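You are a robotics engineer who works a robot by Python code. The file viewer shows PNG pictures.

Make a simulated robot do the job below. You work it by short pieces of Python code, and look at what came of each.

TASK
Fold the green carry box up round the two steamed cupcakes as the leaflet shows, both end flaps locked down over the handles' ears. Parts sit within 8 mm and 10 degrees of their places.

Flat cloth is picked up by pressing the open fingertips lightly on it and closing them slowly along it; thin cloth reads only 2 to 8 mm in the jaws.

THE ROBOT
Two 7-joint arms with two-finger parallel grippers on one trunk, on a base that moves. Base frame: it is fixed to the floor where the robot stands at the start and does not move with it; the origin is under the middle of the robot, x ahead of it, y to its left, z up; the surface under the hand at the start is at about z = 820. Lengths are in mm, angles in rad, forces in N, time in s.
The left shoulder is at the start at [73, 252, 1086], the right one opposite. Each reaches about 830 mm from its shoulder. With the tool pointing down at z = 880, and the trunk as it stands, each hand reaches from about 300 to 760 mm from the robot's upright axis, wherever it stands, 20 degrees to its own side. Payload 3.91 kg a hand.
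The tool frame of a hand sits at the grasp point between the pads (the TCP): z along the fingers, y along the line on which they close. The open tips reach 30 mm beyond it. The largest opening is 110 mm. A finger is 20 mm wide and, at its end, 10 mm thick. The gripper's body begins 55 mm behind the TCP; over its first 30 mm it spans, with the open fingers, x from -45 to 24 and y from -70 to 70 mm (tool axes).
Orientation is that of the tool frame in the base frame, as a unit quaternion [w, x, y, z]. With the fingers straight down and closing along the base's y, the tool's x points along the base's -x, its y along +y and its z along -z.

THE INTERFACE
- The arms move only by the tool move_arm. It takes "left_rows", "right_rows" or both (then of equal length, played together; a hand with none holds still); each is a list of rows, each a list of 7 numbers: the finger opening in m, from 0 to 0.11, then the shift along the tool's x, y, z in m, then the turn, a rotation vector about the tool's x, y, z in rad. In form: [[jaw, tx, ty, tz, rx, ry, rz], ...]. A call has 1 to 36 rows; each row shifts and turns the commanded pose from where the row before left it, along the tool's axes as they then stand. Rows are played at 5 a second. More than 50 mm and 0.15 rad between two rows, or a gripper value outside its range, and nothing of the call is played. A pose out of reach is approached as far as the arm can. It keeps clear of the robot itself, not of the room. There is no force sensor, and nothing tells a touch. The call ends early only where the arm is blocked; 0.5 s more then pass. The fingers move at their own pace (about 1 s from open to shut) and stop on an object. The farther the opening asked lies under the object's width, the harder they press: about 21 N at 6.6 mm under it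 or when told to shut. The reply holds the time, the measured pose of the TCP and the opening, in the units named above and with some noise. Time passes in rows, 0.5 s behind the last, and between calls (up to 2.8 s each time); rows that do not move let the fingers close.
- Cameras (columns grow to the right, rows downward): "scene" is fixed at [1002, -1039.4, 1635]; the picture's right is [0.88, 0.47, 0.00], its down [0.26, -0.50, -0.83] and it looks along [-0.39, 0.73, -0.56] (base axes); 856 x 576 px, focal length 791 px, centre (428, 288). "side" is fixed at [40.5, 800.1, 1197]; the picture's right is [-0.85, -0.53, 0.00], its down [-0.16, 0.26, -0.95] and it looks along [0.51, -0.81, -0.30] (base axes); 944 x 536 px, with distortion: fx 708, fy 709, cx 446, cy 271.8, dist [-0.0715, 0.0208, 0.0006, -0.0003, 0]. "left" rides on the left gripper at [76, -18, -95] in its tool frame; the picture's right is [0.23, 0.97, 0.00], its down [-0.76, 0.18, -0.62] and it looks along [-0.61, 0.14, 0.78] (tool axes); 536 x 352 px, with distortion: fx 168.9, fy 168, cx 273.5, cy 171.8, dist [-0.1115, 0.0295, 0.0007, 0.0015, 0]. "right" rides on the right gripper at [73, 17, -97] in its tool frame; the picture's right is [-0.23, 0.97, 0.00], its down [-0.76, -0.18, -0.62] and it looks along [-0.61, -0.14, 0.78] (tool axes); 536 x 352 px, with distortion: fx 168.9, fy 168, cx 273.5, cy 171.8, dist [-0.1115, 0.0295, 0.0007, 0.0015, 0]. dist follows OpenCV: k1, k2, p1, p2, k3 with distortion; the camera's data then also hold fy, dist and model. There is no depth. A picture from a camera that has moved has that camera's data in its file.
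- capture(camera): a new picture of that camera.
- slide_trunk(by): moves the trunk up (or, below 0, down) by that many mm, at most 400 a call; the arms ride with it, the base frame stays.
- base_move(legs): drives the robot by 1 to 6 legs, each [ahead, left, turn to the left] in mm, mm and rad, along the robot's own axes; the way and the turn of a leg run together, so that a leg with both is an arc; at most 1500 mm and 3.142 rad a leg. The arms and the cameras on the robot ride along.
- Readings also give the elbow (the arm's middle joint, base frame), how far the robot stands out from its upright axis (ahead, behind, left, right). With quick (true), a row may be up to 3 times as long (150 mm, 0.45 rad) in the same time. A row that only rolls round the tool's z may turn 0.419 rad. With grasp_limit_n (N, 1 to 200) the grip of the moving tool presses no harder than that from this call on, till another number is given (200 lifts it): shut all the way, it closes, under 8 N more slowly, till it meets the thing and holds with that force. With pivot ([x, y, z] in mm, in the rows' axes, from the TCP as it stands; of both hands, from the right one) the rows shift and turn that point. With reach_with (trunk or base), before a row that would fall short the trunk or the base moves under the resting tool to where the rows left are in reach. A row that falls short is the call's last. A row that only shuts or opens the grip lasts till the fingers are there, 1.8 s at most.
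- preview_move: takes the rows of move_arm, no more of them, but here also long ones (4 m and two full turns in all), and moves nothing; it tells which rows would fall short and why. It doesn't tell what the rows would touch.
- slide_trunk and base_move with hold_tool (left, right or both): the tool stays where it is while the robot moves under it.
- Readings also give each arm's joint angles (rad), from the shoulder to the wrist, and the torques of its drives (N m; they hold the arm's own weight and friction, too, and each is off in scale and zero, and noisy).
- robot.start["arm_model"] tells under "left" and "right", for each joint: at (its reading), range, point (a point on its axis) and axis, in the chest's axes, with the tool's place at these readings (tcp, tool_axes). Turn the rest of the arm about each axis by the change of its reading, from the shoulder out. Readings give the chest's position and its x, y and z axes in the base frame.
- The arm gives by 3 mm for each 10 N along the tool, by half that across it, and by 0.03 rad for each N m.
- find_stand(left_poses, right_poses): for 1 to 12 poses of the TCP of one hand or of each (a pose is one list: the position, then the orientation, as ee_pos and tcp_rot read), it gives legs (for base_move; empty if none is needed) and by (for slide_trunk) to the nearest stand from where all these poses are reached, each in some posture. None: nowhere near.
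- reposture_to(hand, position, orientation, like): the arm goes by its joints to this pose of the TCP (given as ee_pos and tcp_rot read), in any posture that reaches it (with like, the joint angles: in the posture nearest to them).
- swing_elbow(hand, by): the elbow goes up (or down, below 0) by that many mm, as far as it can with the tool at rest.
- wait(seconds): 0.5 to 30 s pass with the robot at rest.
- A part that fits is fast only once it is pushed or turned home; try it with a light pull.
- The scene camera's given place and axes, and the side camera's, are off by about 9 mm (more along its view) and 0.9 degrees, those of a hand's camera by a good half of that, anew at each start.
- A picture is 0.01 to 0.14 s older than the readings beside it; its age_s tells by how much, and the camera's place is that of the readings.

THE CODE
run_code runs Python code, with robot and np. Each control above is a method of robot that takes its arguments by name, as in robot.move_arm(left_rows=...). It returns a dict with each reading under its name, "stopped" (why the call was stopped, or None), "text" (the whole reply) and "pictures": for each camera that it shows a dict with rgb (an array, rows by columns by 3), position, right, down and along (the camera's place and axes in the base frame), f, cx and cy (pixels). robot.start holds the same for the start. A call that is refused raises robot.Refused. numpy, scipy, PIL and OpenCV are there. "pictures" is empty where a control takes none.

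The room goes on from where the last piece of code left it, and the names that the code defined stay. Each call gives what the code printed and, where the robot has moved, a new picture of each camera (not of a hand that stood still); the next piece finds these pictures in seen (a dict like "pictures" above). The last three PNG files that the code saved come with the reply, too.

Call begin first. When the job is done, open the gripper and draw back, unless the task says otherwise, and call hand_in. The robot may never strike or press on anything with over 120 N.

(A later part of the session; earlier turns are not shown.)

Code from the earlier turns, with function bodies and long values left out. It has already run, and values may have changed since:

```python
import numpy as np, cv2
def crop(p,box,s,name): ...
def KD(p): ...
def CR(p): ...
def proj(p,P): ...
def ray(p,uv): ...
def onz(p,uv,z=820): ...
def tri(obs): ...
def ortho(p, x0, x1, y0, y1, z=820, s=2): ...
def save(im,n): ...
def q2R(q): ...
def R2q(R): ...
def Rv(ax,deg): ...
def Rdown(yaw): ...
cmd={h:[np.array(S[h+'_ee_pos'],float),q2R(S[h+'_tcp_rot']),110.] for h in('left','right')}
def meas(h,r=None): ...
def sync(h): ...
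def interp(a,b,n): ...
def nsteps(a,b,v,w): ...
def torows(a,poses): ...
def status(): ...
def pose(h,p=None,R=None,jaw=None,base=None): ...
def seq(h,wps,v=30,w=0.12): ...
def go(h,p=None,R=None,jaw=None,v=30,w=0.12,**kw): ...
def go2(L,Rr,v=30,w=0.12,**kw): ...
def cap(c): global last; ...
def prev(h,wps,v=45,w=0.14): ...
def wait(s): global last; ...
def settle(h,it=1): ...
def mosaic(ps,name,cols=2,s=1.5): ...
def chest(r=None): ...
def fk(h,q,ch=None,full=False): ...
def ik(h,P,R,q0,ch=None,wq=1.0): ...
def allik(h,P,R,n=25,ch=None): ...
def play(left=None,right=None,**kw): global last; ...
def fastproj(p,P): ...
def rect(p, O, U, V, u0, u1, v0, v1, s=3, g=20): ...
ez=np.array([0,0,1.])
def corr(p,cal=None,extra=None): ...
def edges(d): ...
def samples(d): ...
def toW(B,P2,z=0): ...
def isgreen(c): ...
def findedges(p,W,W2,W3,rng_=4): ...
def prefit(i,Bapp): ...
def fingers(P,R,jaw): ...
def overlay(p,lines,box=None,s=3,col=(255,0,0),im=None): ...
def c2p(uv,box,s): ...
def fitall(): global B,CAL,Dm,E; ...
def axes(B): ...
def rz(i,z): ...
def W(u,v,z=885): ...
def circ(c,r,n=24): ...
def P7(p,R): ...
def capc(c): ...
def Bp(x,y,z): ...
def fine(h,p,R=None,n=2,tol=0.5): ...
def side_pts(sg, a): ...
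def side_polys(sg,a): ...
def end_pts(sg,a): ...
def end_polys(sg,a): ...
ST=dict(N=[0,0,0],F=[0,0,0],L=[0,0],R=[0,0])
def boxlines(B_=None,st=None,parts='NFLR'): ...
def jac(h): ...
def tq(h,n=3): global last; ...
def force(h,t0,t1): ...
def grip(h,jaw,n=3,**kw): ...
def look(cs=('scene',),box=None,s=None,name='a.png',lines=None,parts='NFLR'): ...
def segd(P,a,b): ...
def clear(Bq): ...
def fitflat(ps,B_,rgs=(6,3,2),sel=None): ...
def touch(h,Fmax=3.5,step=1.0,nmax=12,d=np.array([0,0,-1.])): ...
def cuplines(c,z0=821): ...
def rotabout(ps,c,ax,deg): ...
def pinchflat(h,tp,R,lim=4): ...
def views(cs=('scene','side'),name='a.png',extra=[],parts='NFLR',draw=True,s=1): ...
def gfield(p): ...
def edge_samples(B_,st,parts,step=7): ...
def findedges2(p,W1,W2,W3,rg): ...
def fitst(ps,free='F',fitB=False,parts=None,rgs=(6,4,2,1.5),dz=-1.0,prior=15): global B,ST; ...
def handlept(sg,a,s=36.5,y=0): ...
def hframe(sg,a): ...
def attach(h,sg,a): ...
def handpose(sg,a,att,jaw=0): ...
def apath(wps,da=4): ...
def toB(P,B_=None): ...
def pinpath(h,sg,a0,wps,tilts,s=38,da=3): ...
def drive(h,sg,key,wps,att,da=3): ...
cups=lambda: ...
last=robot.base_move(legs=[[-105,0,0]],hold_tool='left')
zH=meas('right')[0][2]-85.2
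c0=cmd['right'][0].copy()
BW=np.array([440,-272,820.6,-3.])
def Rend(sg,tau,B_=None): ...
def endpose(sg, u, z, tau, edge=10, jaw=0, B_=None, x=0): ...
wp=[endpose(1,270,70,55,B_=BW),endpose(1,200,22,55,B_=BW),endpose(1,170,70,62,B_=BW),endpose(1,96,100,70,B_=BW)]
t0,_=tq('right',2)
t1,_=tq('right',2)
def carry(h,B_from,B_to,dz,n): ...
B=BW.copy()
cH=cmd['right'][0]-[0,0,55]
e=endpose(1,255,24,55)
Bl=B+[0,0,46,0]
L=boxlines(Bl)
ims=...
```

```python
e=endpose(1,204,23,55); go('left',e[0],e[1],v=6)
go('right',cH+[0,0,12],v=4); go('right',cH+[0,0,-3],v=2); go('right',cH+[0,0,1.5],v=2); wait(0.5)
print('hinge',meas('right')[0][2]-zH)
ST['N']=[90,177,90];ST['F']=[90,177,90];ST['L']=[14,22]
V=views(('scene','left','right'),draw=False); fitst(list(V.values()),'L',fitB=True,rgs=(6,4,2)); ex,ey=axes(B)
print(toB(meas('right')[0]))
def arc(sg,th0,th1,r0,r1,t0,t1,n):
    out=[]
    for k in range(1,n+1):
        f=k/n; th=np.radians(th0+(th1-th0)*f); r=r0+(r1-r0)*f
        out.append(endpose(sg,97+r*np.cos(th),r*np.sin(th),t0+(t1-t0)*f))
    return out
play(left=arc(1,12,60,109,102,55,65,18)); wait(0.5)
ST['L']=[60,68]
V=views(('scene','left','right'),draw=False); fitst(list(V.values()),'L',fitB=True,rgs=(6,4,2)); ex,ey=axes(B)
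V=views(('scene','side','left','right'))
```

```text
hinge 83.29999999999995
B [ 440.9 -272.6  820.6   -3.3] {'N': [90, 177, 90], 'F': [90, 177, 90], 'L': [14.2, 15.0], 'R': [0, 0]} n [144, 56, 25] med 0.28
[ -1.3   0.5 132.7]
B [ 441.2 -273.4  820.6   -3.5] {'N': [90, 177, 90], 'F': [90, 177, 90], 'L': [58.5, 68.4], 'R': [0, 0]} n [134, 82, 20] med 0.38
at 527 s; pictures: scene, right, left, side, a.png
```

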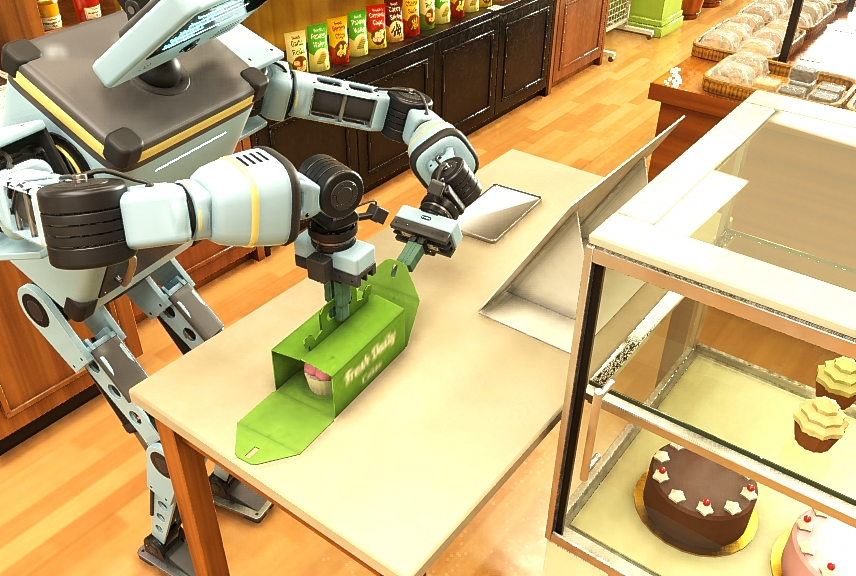

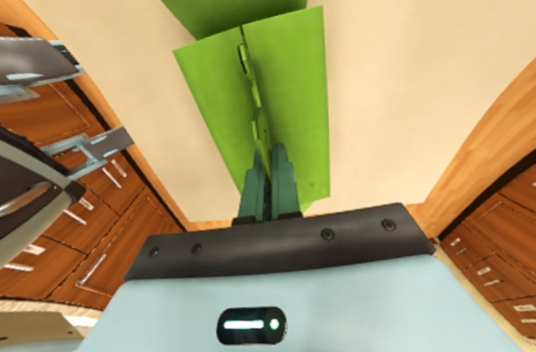

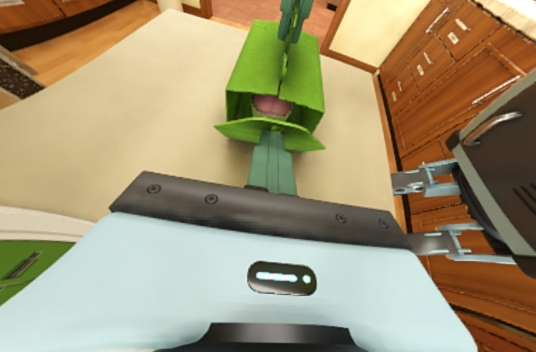

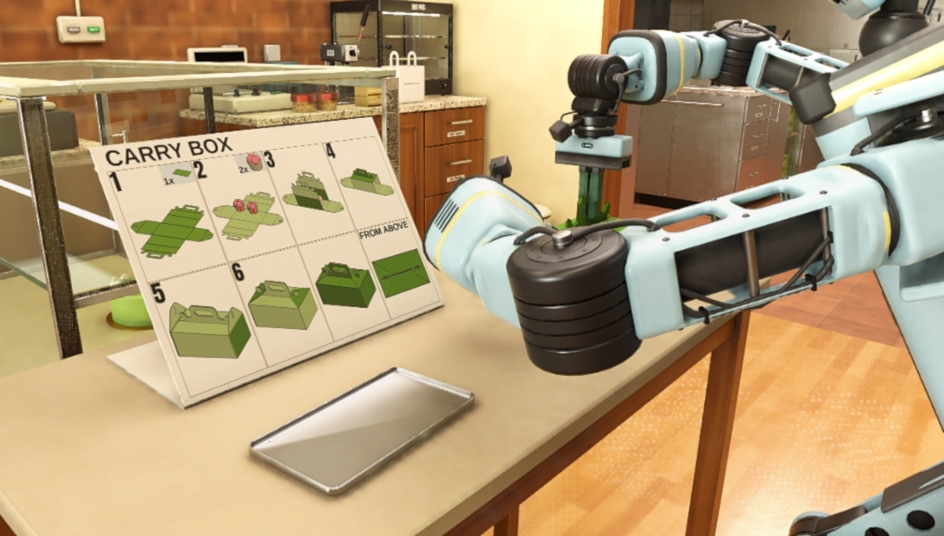

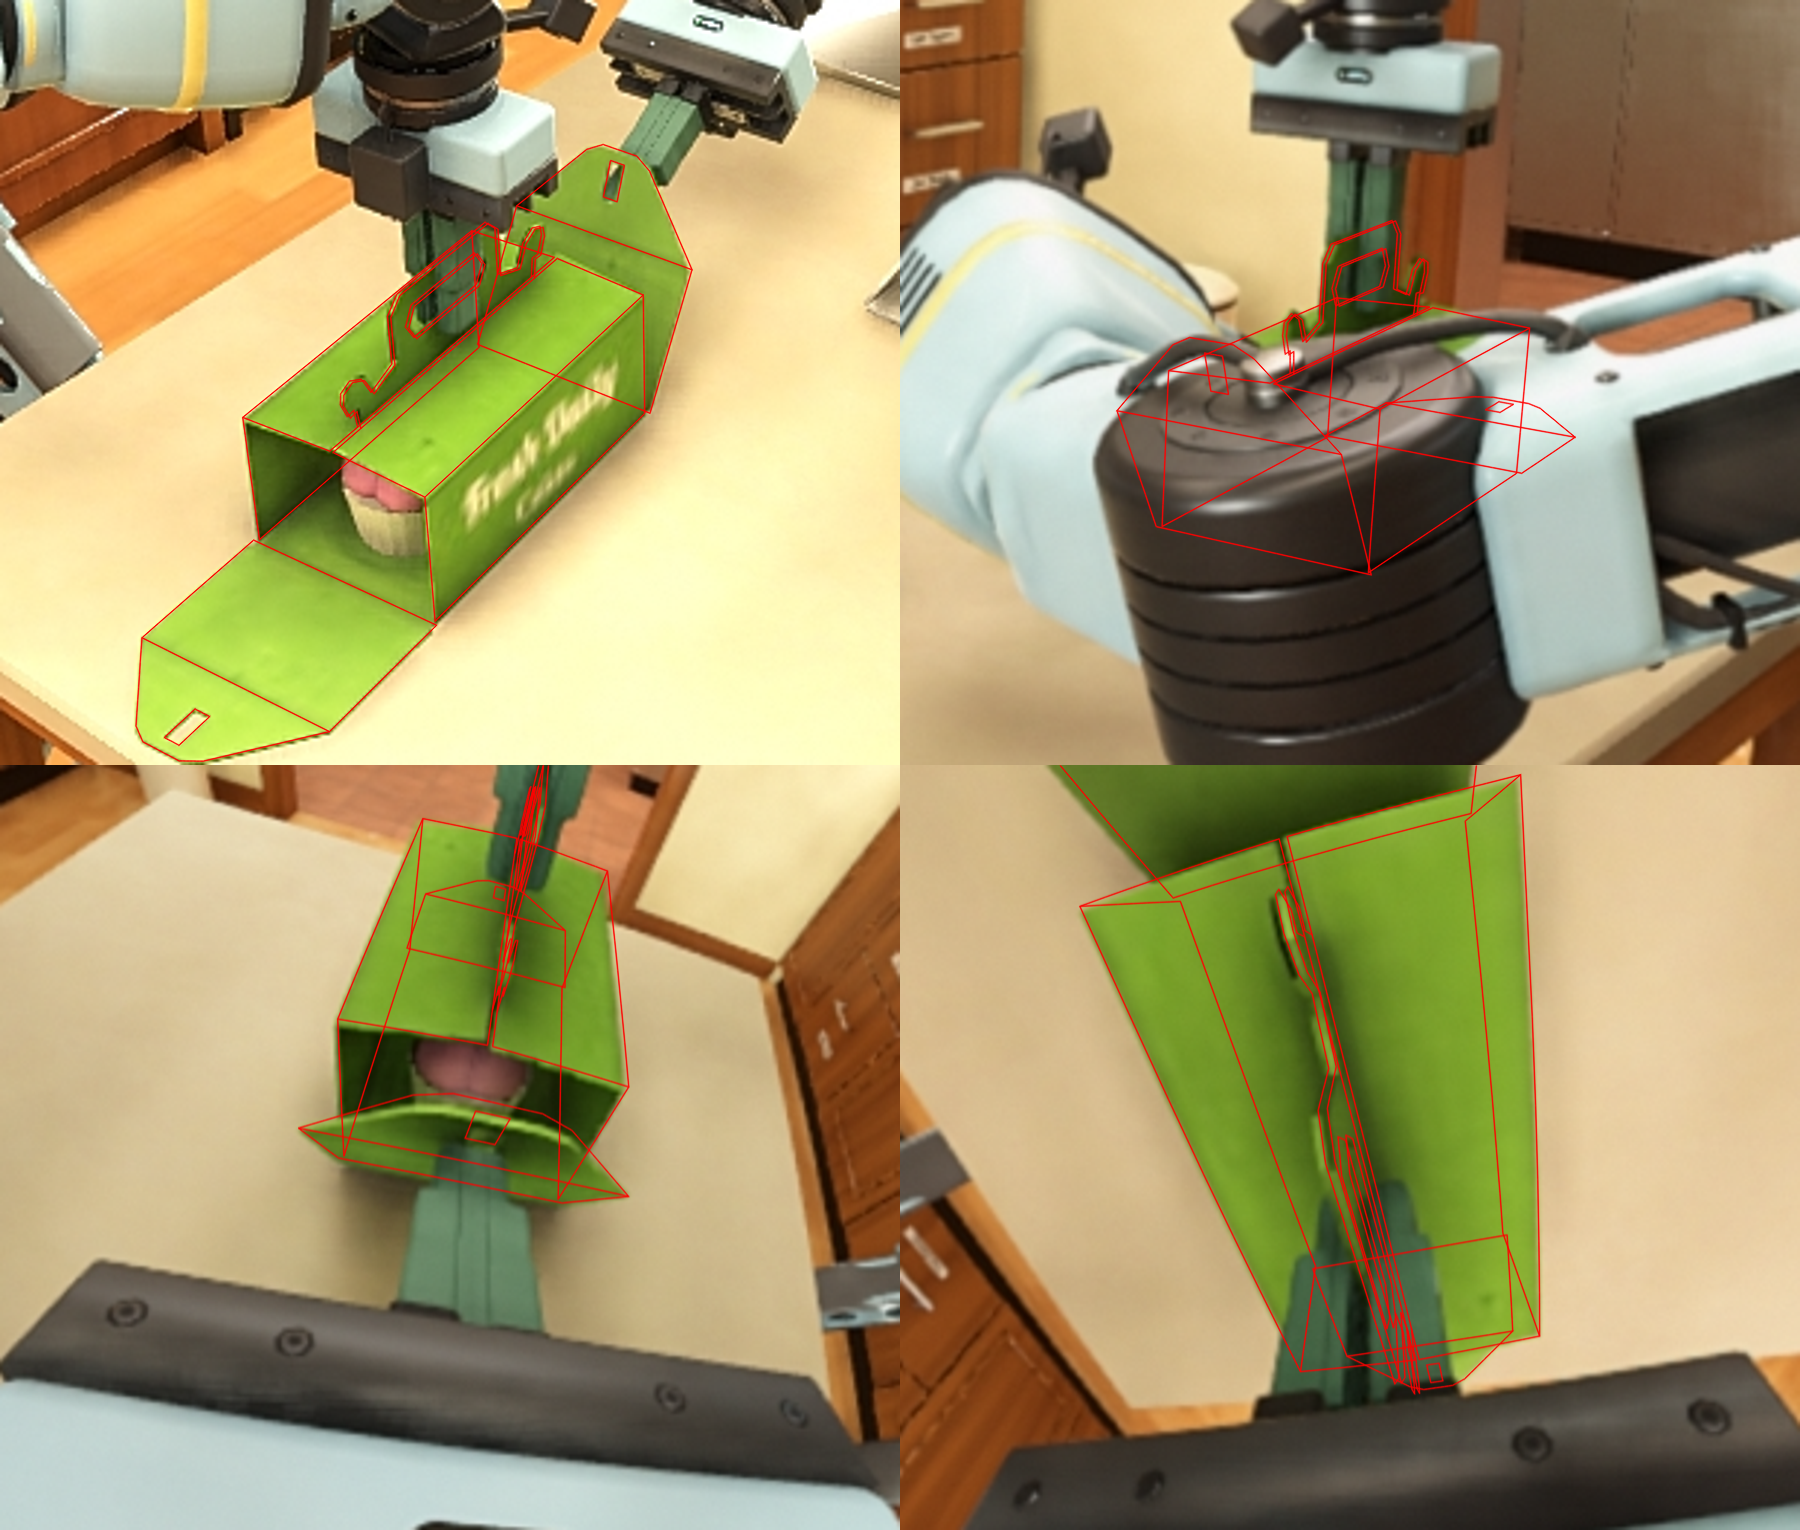

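```python
play(left=arc(1,60,91,102,100,65,70,13)); wait(1.5)
ST['L']=[90,95]
V=views(('scene','left','right'),draw=False); fitst(list(V.values()),'L',fitB=True,rgs=(4,3,2)); ex,ey=axes(B)
m,Rm=meas('left'); print(toB(m+Rm@[10,0,30]),toB(meas('right')[0]))
def close(name='a.png',draw=False,sg=1,hold='right',work='left'):
    ims=[]; L=boxlines() if draw else []
    for c,hw,s in((hold,55,8),(work,55,8),('scene',44,10),('side',44,10)):
        p=capc(c); u=fastproj(p,Bp(0,sg*72,100))[0]; H,W_=p['rgb'].shape[:2]
        x0=int(np.clip(u[0]-hw,0,W_-2*hw)); y0=int(np.clip(u[1]-hw,0,H-2*hw))
        ims.append(overlay(p,L,(x0,y0,x0+2*hw,y0+2*hw),s))
    save(np.vstack([np.hstack(ims[:2]),np.hstack(ims[2:])]),name)
close()
```

```text
B [ 442.  -273.8  820.6   -3.5] {'N': [90, 177, 90], 'F': [90, 177, 90], 'L': [90.1, 96.0], 'R': [0, 0]} n [131, 69, 29] med 0.3
[ -0.2  95.9 100.4] [ -2.4   1.1 132.8]
at 531 s; pictures: scene, left, side, a.png
```

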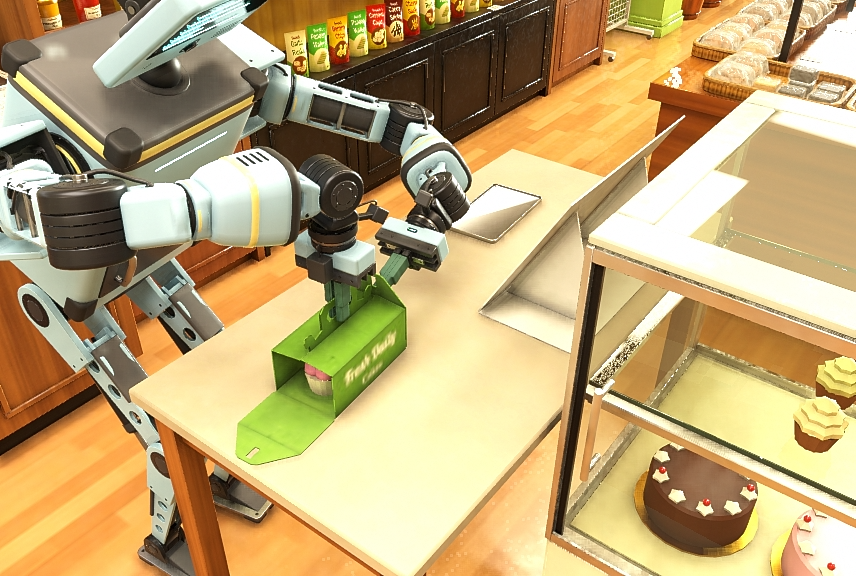

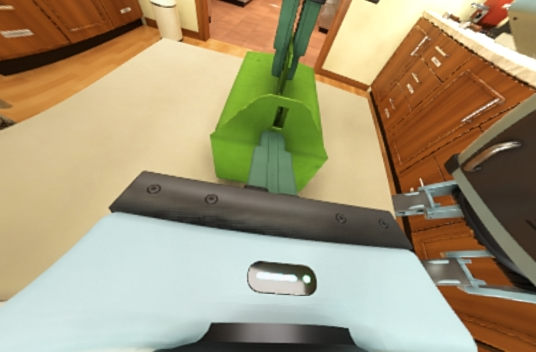

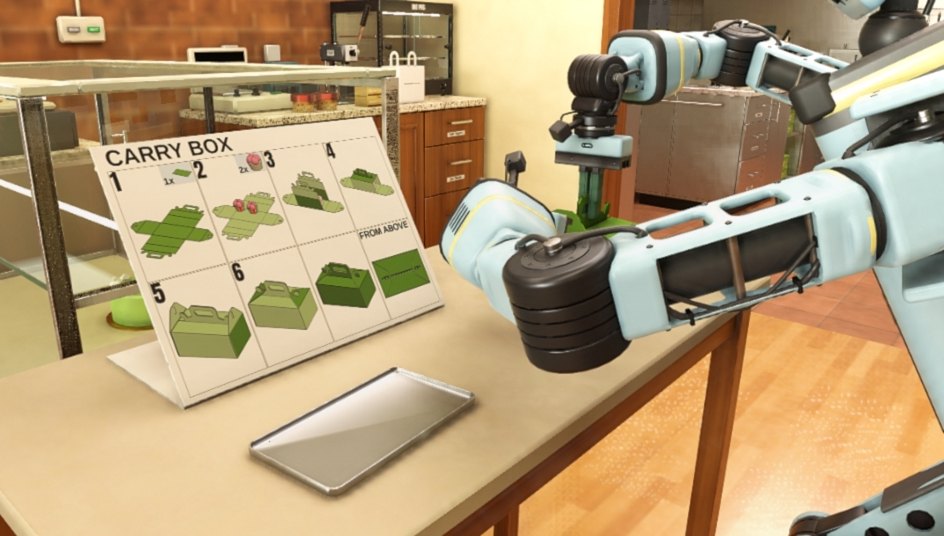

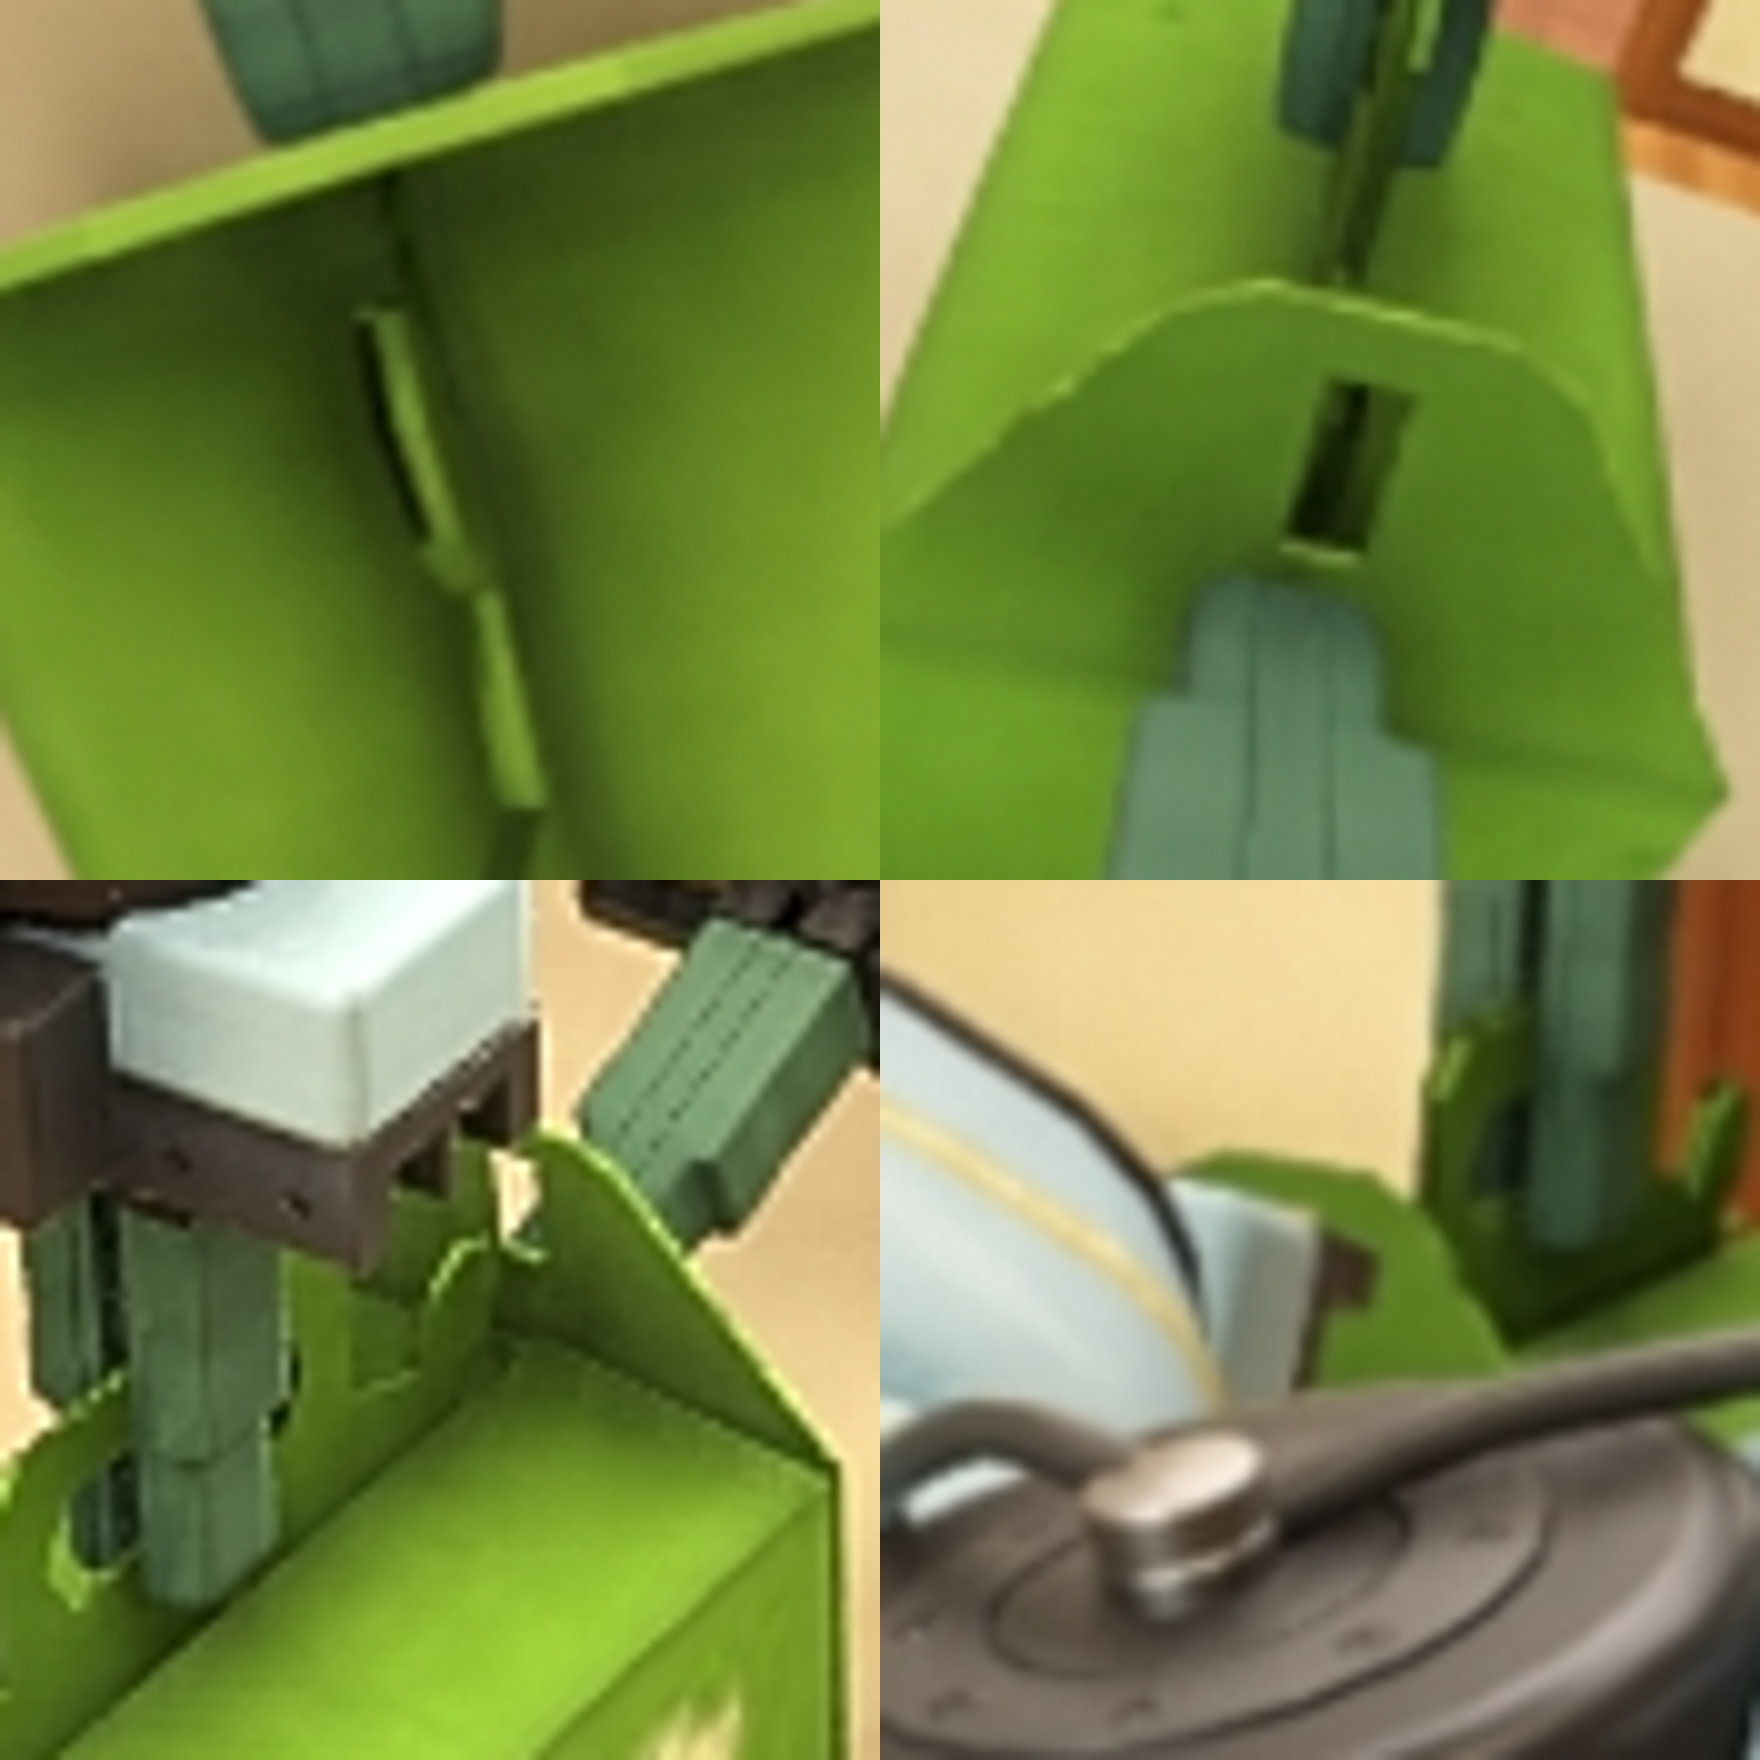

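```python
wait(1.5)
play(left=arc(1,91,45,100,104,70,60,14)); e=endpose(1,290,110,55); go('left',e[0],e[1],v=20); wait(0.5)
ST['L']=[60,60]
V=views(('scene','left','right'),draw=False); fitst(list(V.values()),'L',fitB=True,rgs=(10,6,4,2)); ex,ey=axes(B)
V=views(('scene','left'))
c=cmd['right']; ps=[[c[0]+[0,0,55],Rv([0,0,1],-a)@c[1],0] for a in range(0,181,15)]
print(robot.preview_move(right_rows=torows(cmd['right'],ps))['text'])
```

```text
B [ 441.8 -273.4  820.6   -3.3] {'N': [90, 177, 90], 'F': [90, 177, 90], 'L': [63.2, 63.6], 'R': [0, 0]} n [136, 49, 27] med 0.2
every row is in reach
at 538 s; pictures: scene, left, side, a.png
```

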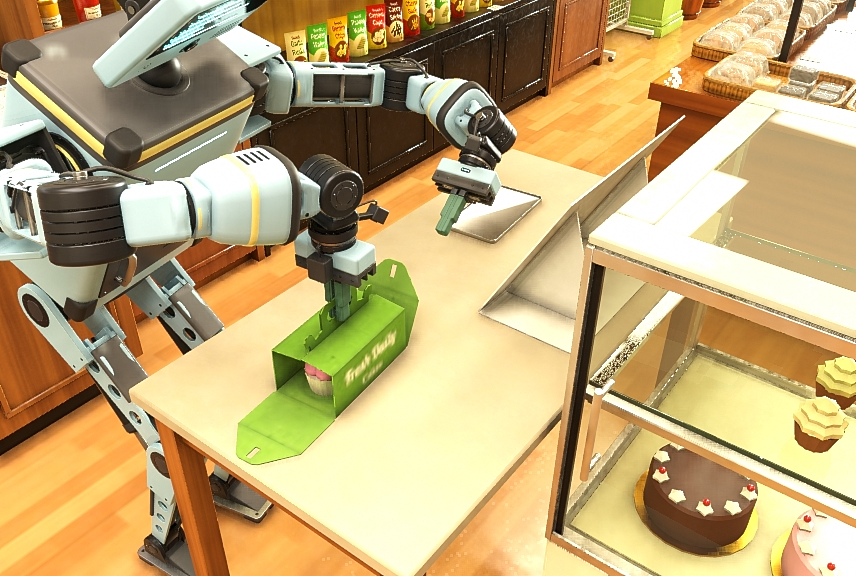

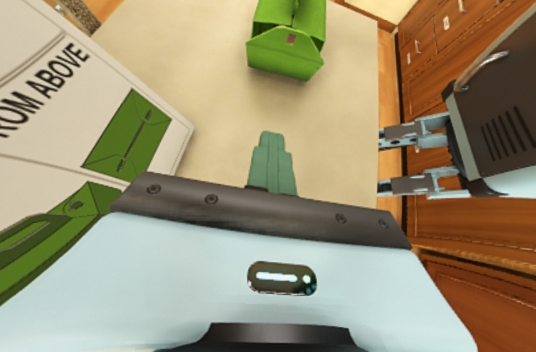

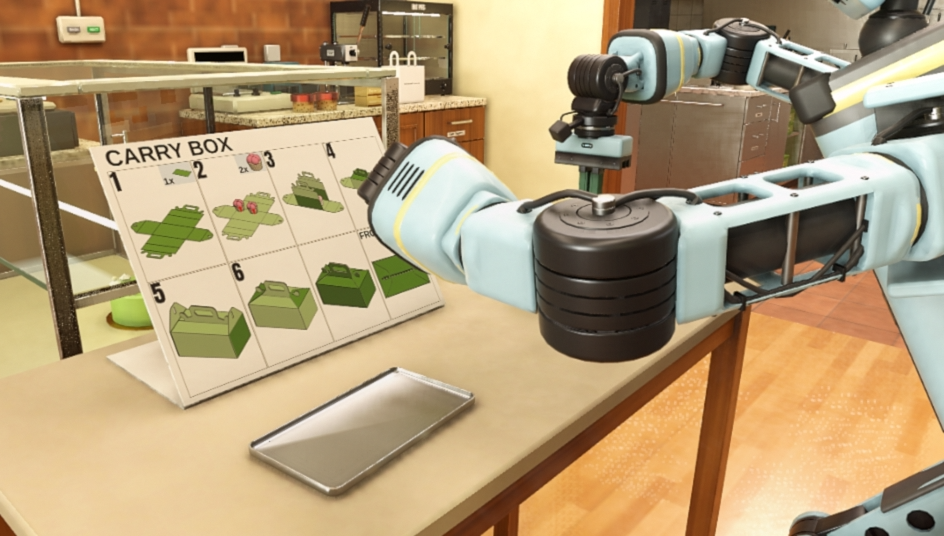

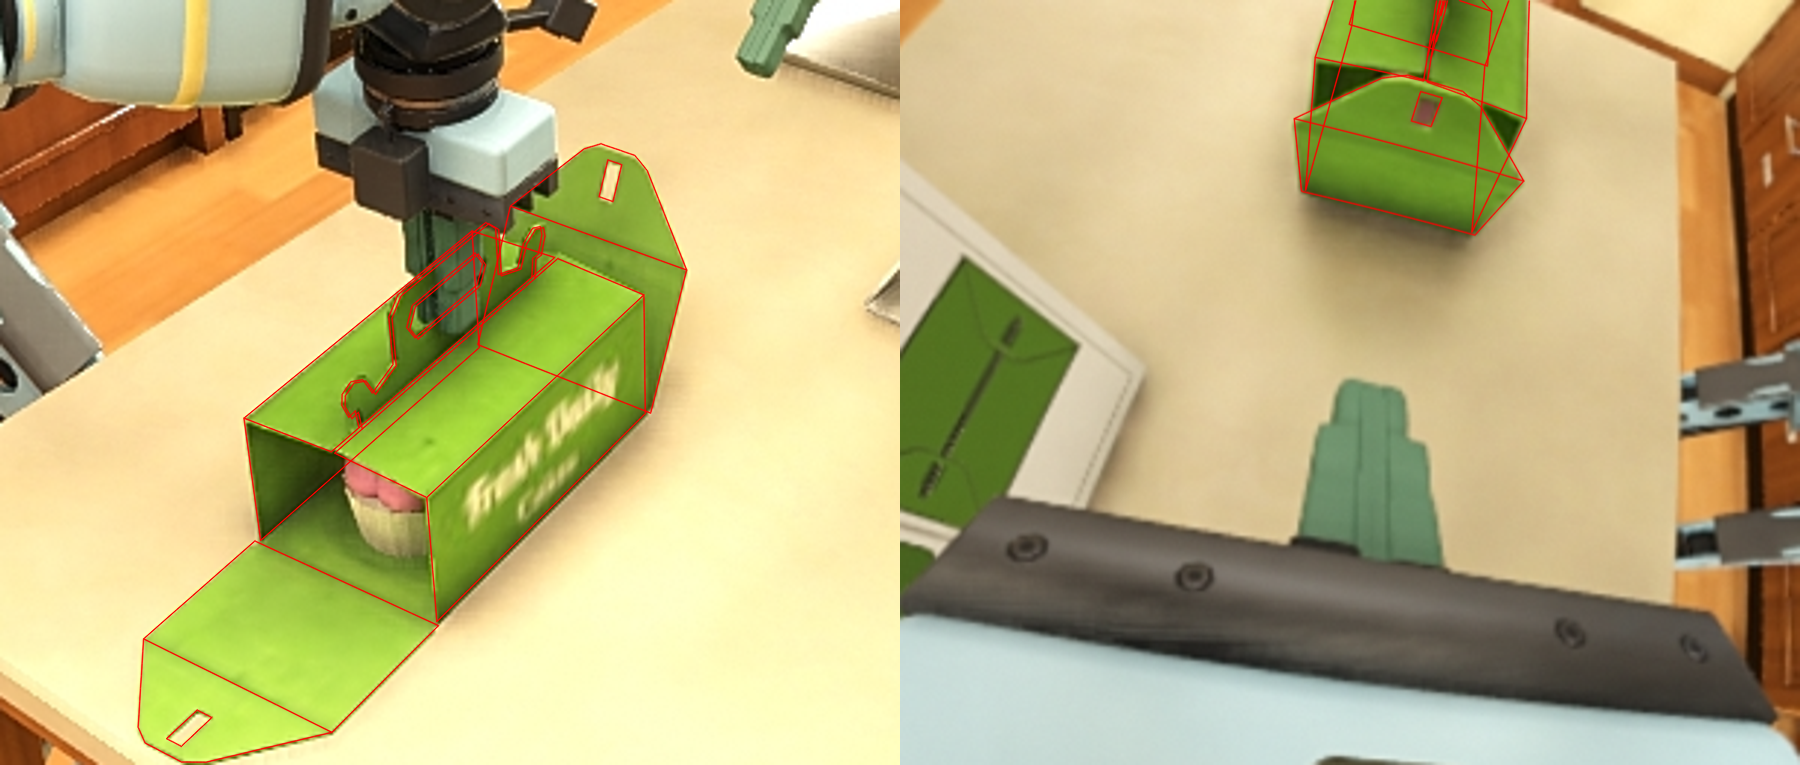

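```python
cH=cmd['right'][0].copy()
go('right',cH+[0,0,14],v=2); go('right',cH+[0,0,53.5],v=4)
carry('right',B,B-[0,0,0,180],0,54); wait(0.5)
cH=cmd['right'][0]-[0,0,53.5]
ST['R']=ST['L']; ST['L']=[0,0]
e=endpose(1,255,24,55); go('left',e[0],e[1],v=12); print(fine('left',e[0],e[1]))
Bl=B+[0,0,46,0]; L=boxlines(Bl)
ims=[overlay(capc('scene'),L,(200,230,500,460),3),overlay(capc('left'),L,(120,0,420,230),3)]
save(np.hstack(ims),'a.png'); status()
```

```text
[-0.4 -0.   0.2]
left pos [457.7  11.4 853.8] err [-0.5 -0.8  0.4] rot err [0.1 0.4 0.1] jaw 0.0 q [1.7, 0.91, -1.35, 1.56, -0.9, 1.03, -1.31] elbow [208.4, 329.4, 1004.4]
right pos [ 443.4 -273.7 1006.4] err [ 0.3  1.1 -1.2] rot err [-0.1  0.1 -0. ] jaw 3.7 q [2.7, 0.37, -2.07, 1.61, -1.02, 1.33, 2.66] elbow [266.0, -519.1, 1252.2]
t 558.0 trunk [-352.0, 162.0] base [-76.6, -168.4, -0.001]
at 558 s; pictures: scene, right, left, side, a.png
```

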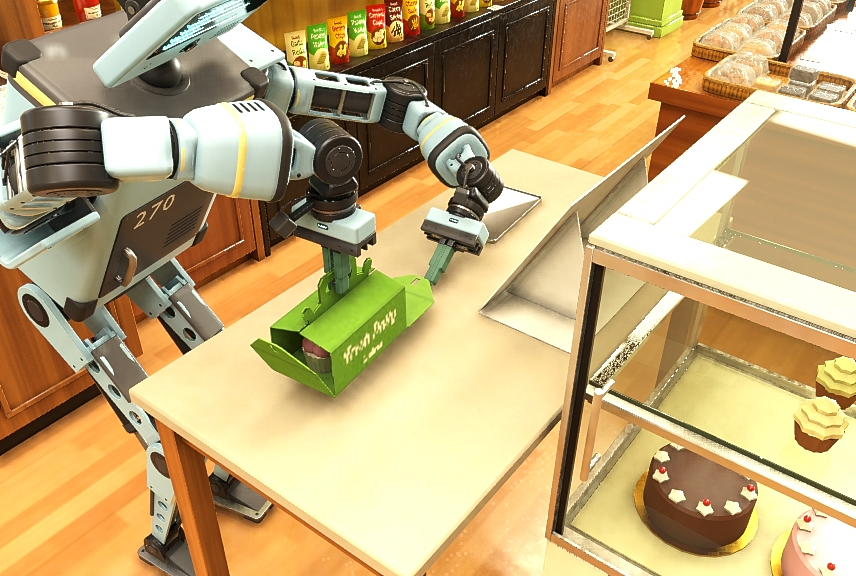

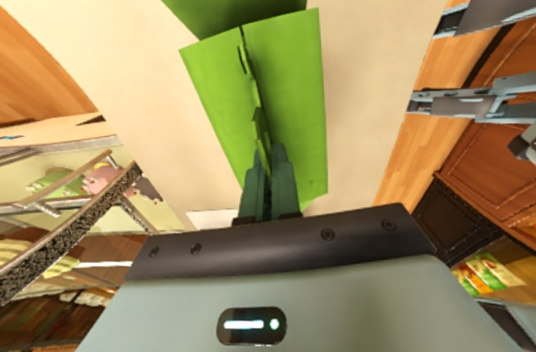

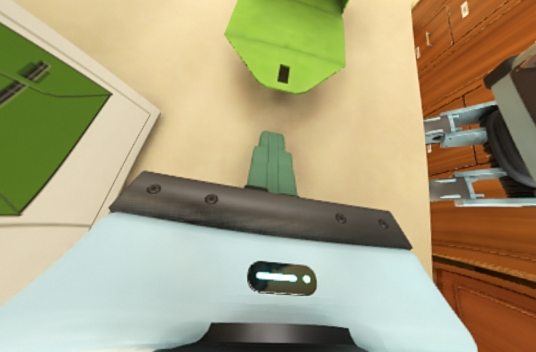

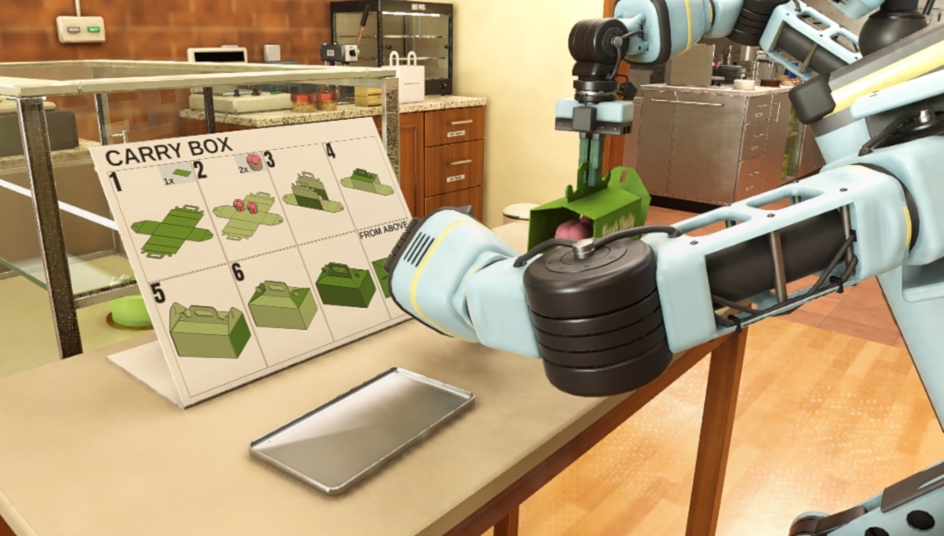

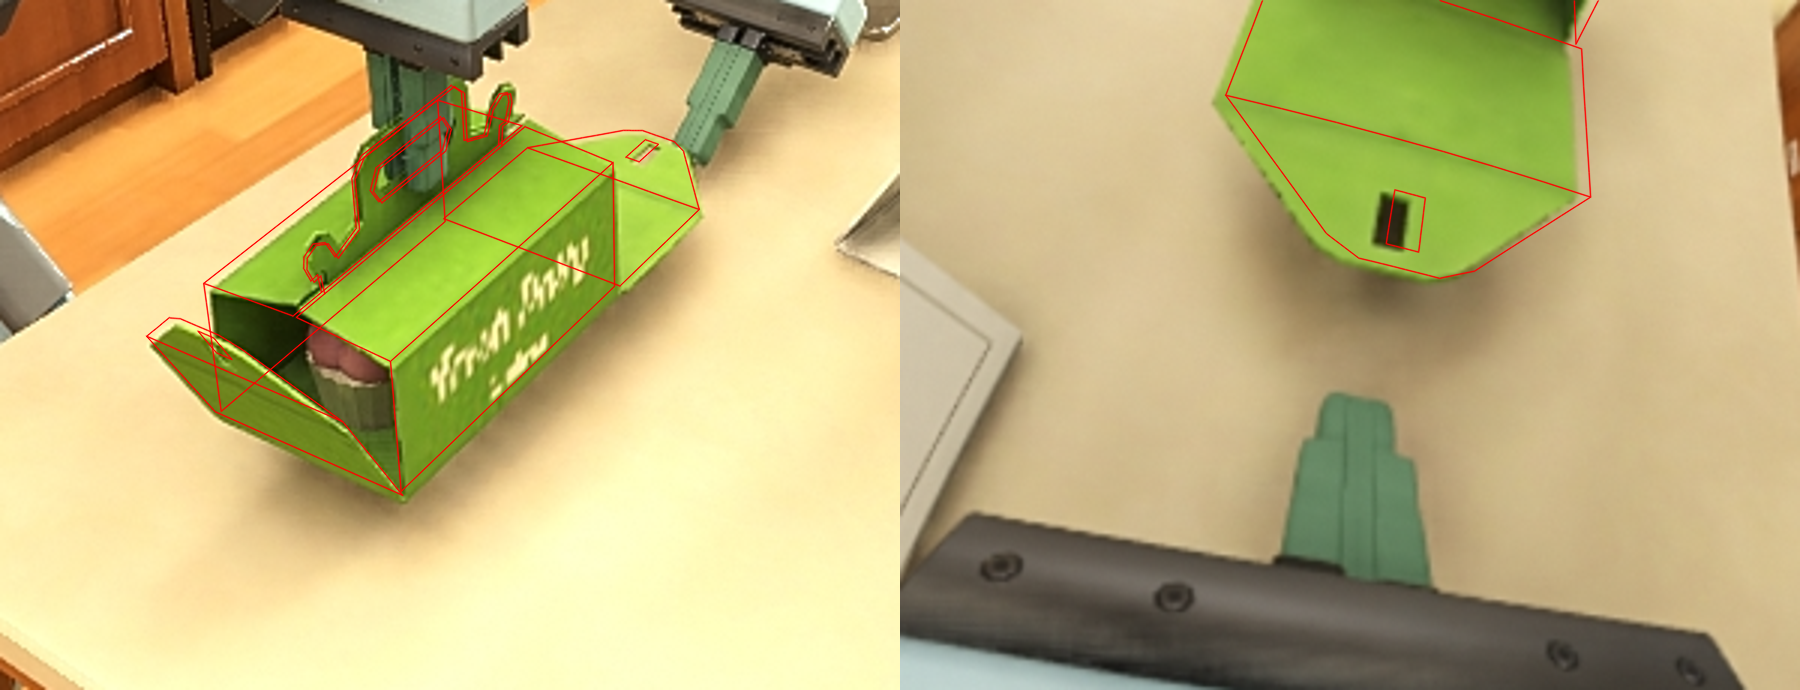

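```python
e=endpose(1,205,22.5,55); go('left',e[0],e[1],v=6)
go('right',cH+[0,0,12],v=4); go('right',cH+[0,0,-5],v=2); go('right',cH+[0,0,0.5],v=2); wait(0.5)
print('hinge',meas('right')[0][2]-zH)
ST['L']=[14,16]
V=views(('scene','left','right'),draw=False); fitst(list(V.values()),'LR',fitB=True,rgs=(6,4,2)); ex,ey=axes(B)
print(toB(meas('right')[0]))
play(left=arc(1,12,60,109,102,55,65,18)+arc(1,60,91,102,100,65,70,13)); wait(1.5)
ST['L']=[90,95]
V=views(('scene','left','right'),draw=False); fitst(list(V.values()),'LR',fitB=True,rgs=(4,3,2)); ex,ey=axes(B)
m,Rm=meas('left'); print(toB(m+Rm@[10,0,30]),toB(meas('right')[0]))
V=views(('scene','left'),name='b.png')
def close(name='a.png',draw=False,sg=1,cams=('left','scene')):
    ims=[]; L=boxlines() if draw else []
    for c in cams:
        hw,s=(55,8) if c in('left','right') else (44,10)
        p=capc(c); u=fastproj(p,Bp(0,sg*72,100))[0]; H,W_=p['rgb'].shape[:2]
        x0=int(np.clip(u[0]-hw,0,W_-2*hw)); y0=int(np.clip(u[1]-hw,0,H-2*hw))
        ims.append(overlay(p,L,(x0,y0,x0+2*hw,y0+2*hw),s))
    if len(ims)==3: ims.append(ims[0]*0)
    save(np.vstack([np.hstack(ims[i:i+2]) for i in range(0,len(ims),2)]),name)
close()
```

```text
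hinge 82.89999999999998
B [ 445.7 -274.4  820.6   -3.4] {'N': [90, 177, 90], 'F': [90, 177, 90], 'L': [13.7, 15.6], 'R': [61.8, 65.1]} n [124, 60, 26] med 0.45
[ -2.6   1.2 132.3]
B [ 446.6 -275.9  820.6   -3.4] {'N': [90, 177, 90], 'F': [90, 177, 90], 'L': [90.9, 91.4], 'R': [63.0, 64.1]} n [110, 63, 23] med 0.22
[  0.6  96.4 101.5] [ -3.6   2.3 132.4]
at 574 s; pictures: scene, right, left, side, b.png, a.png
```

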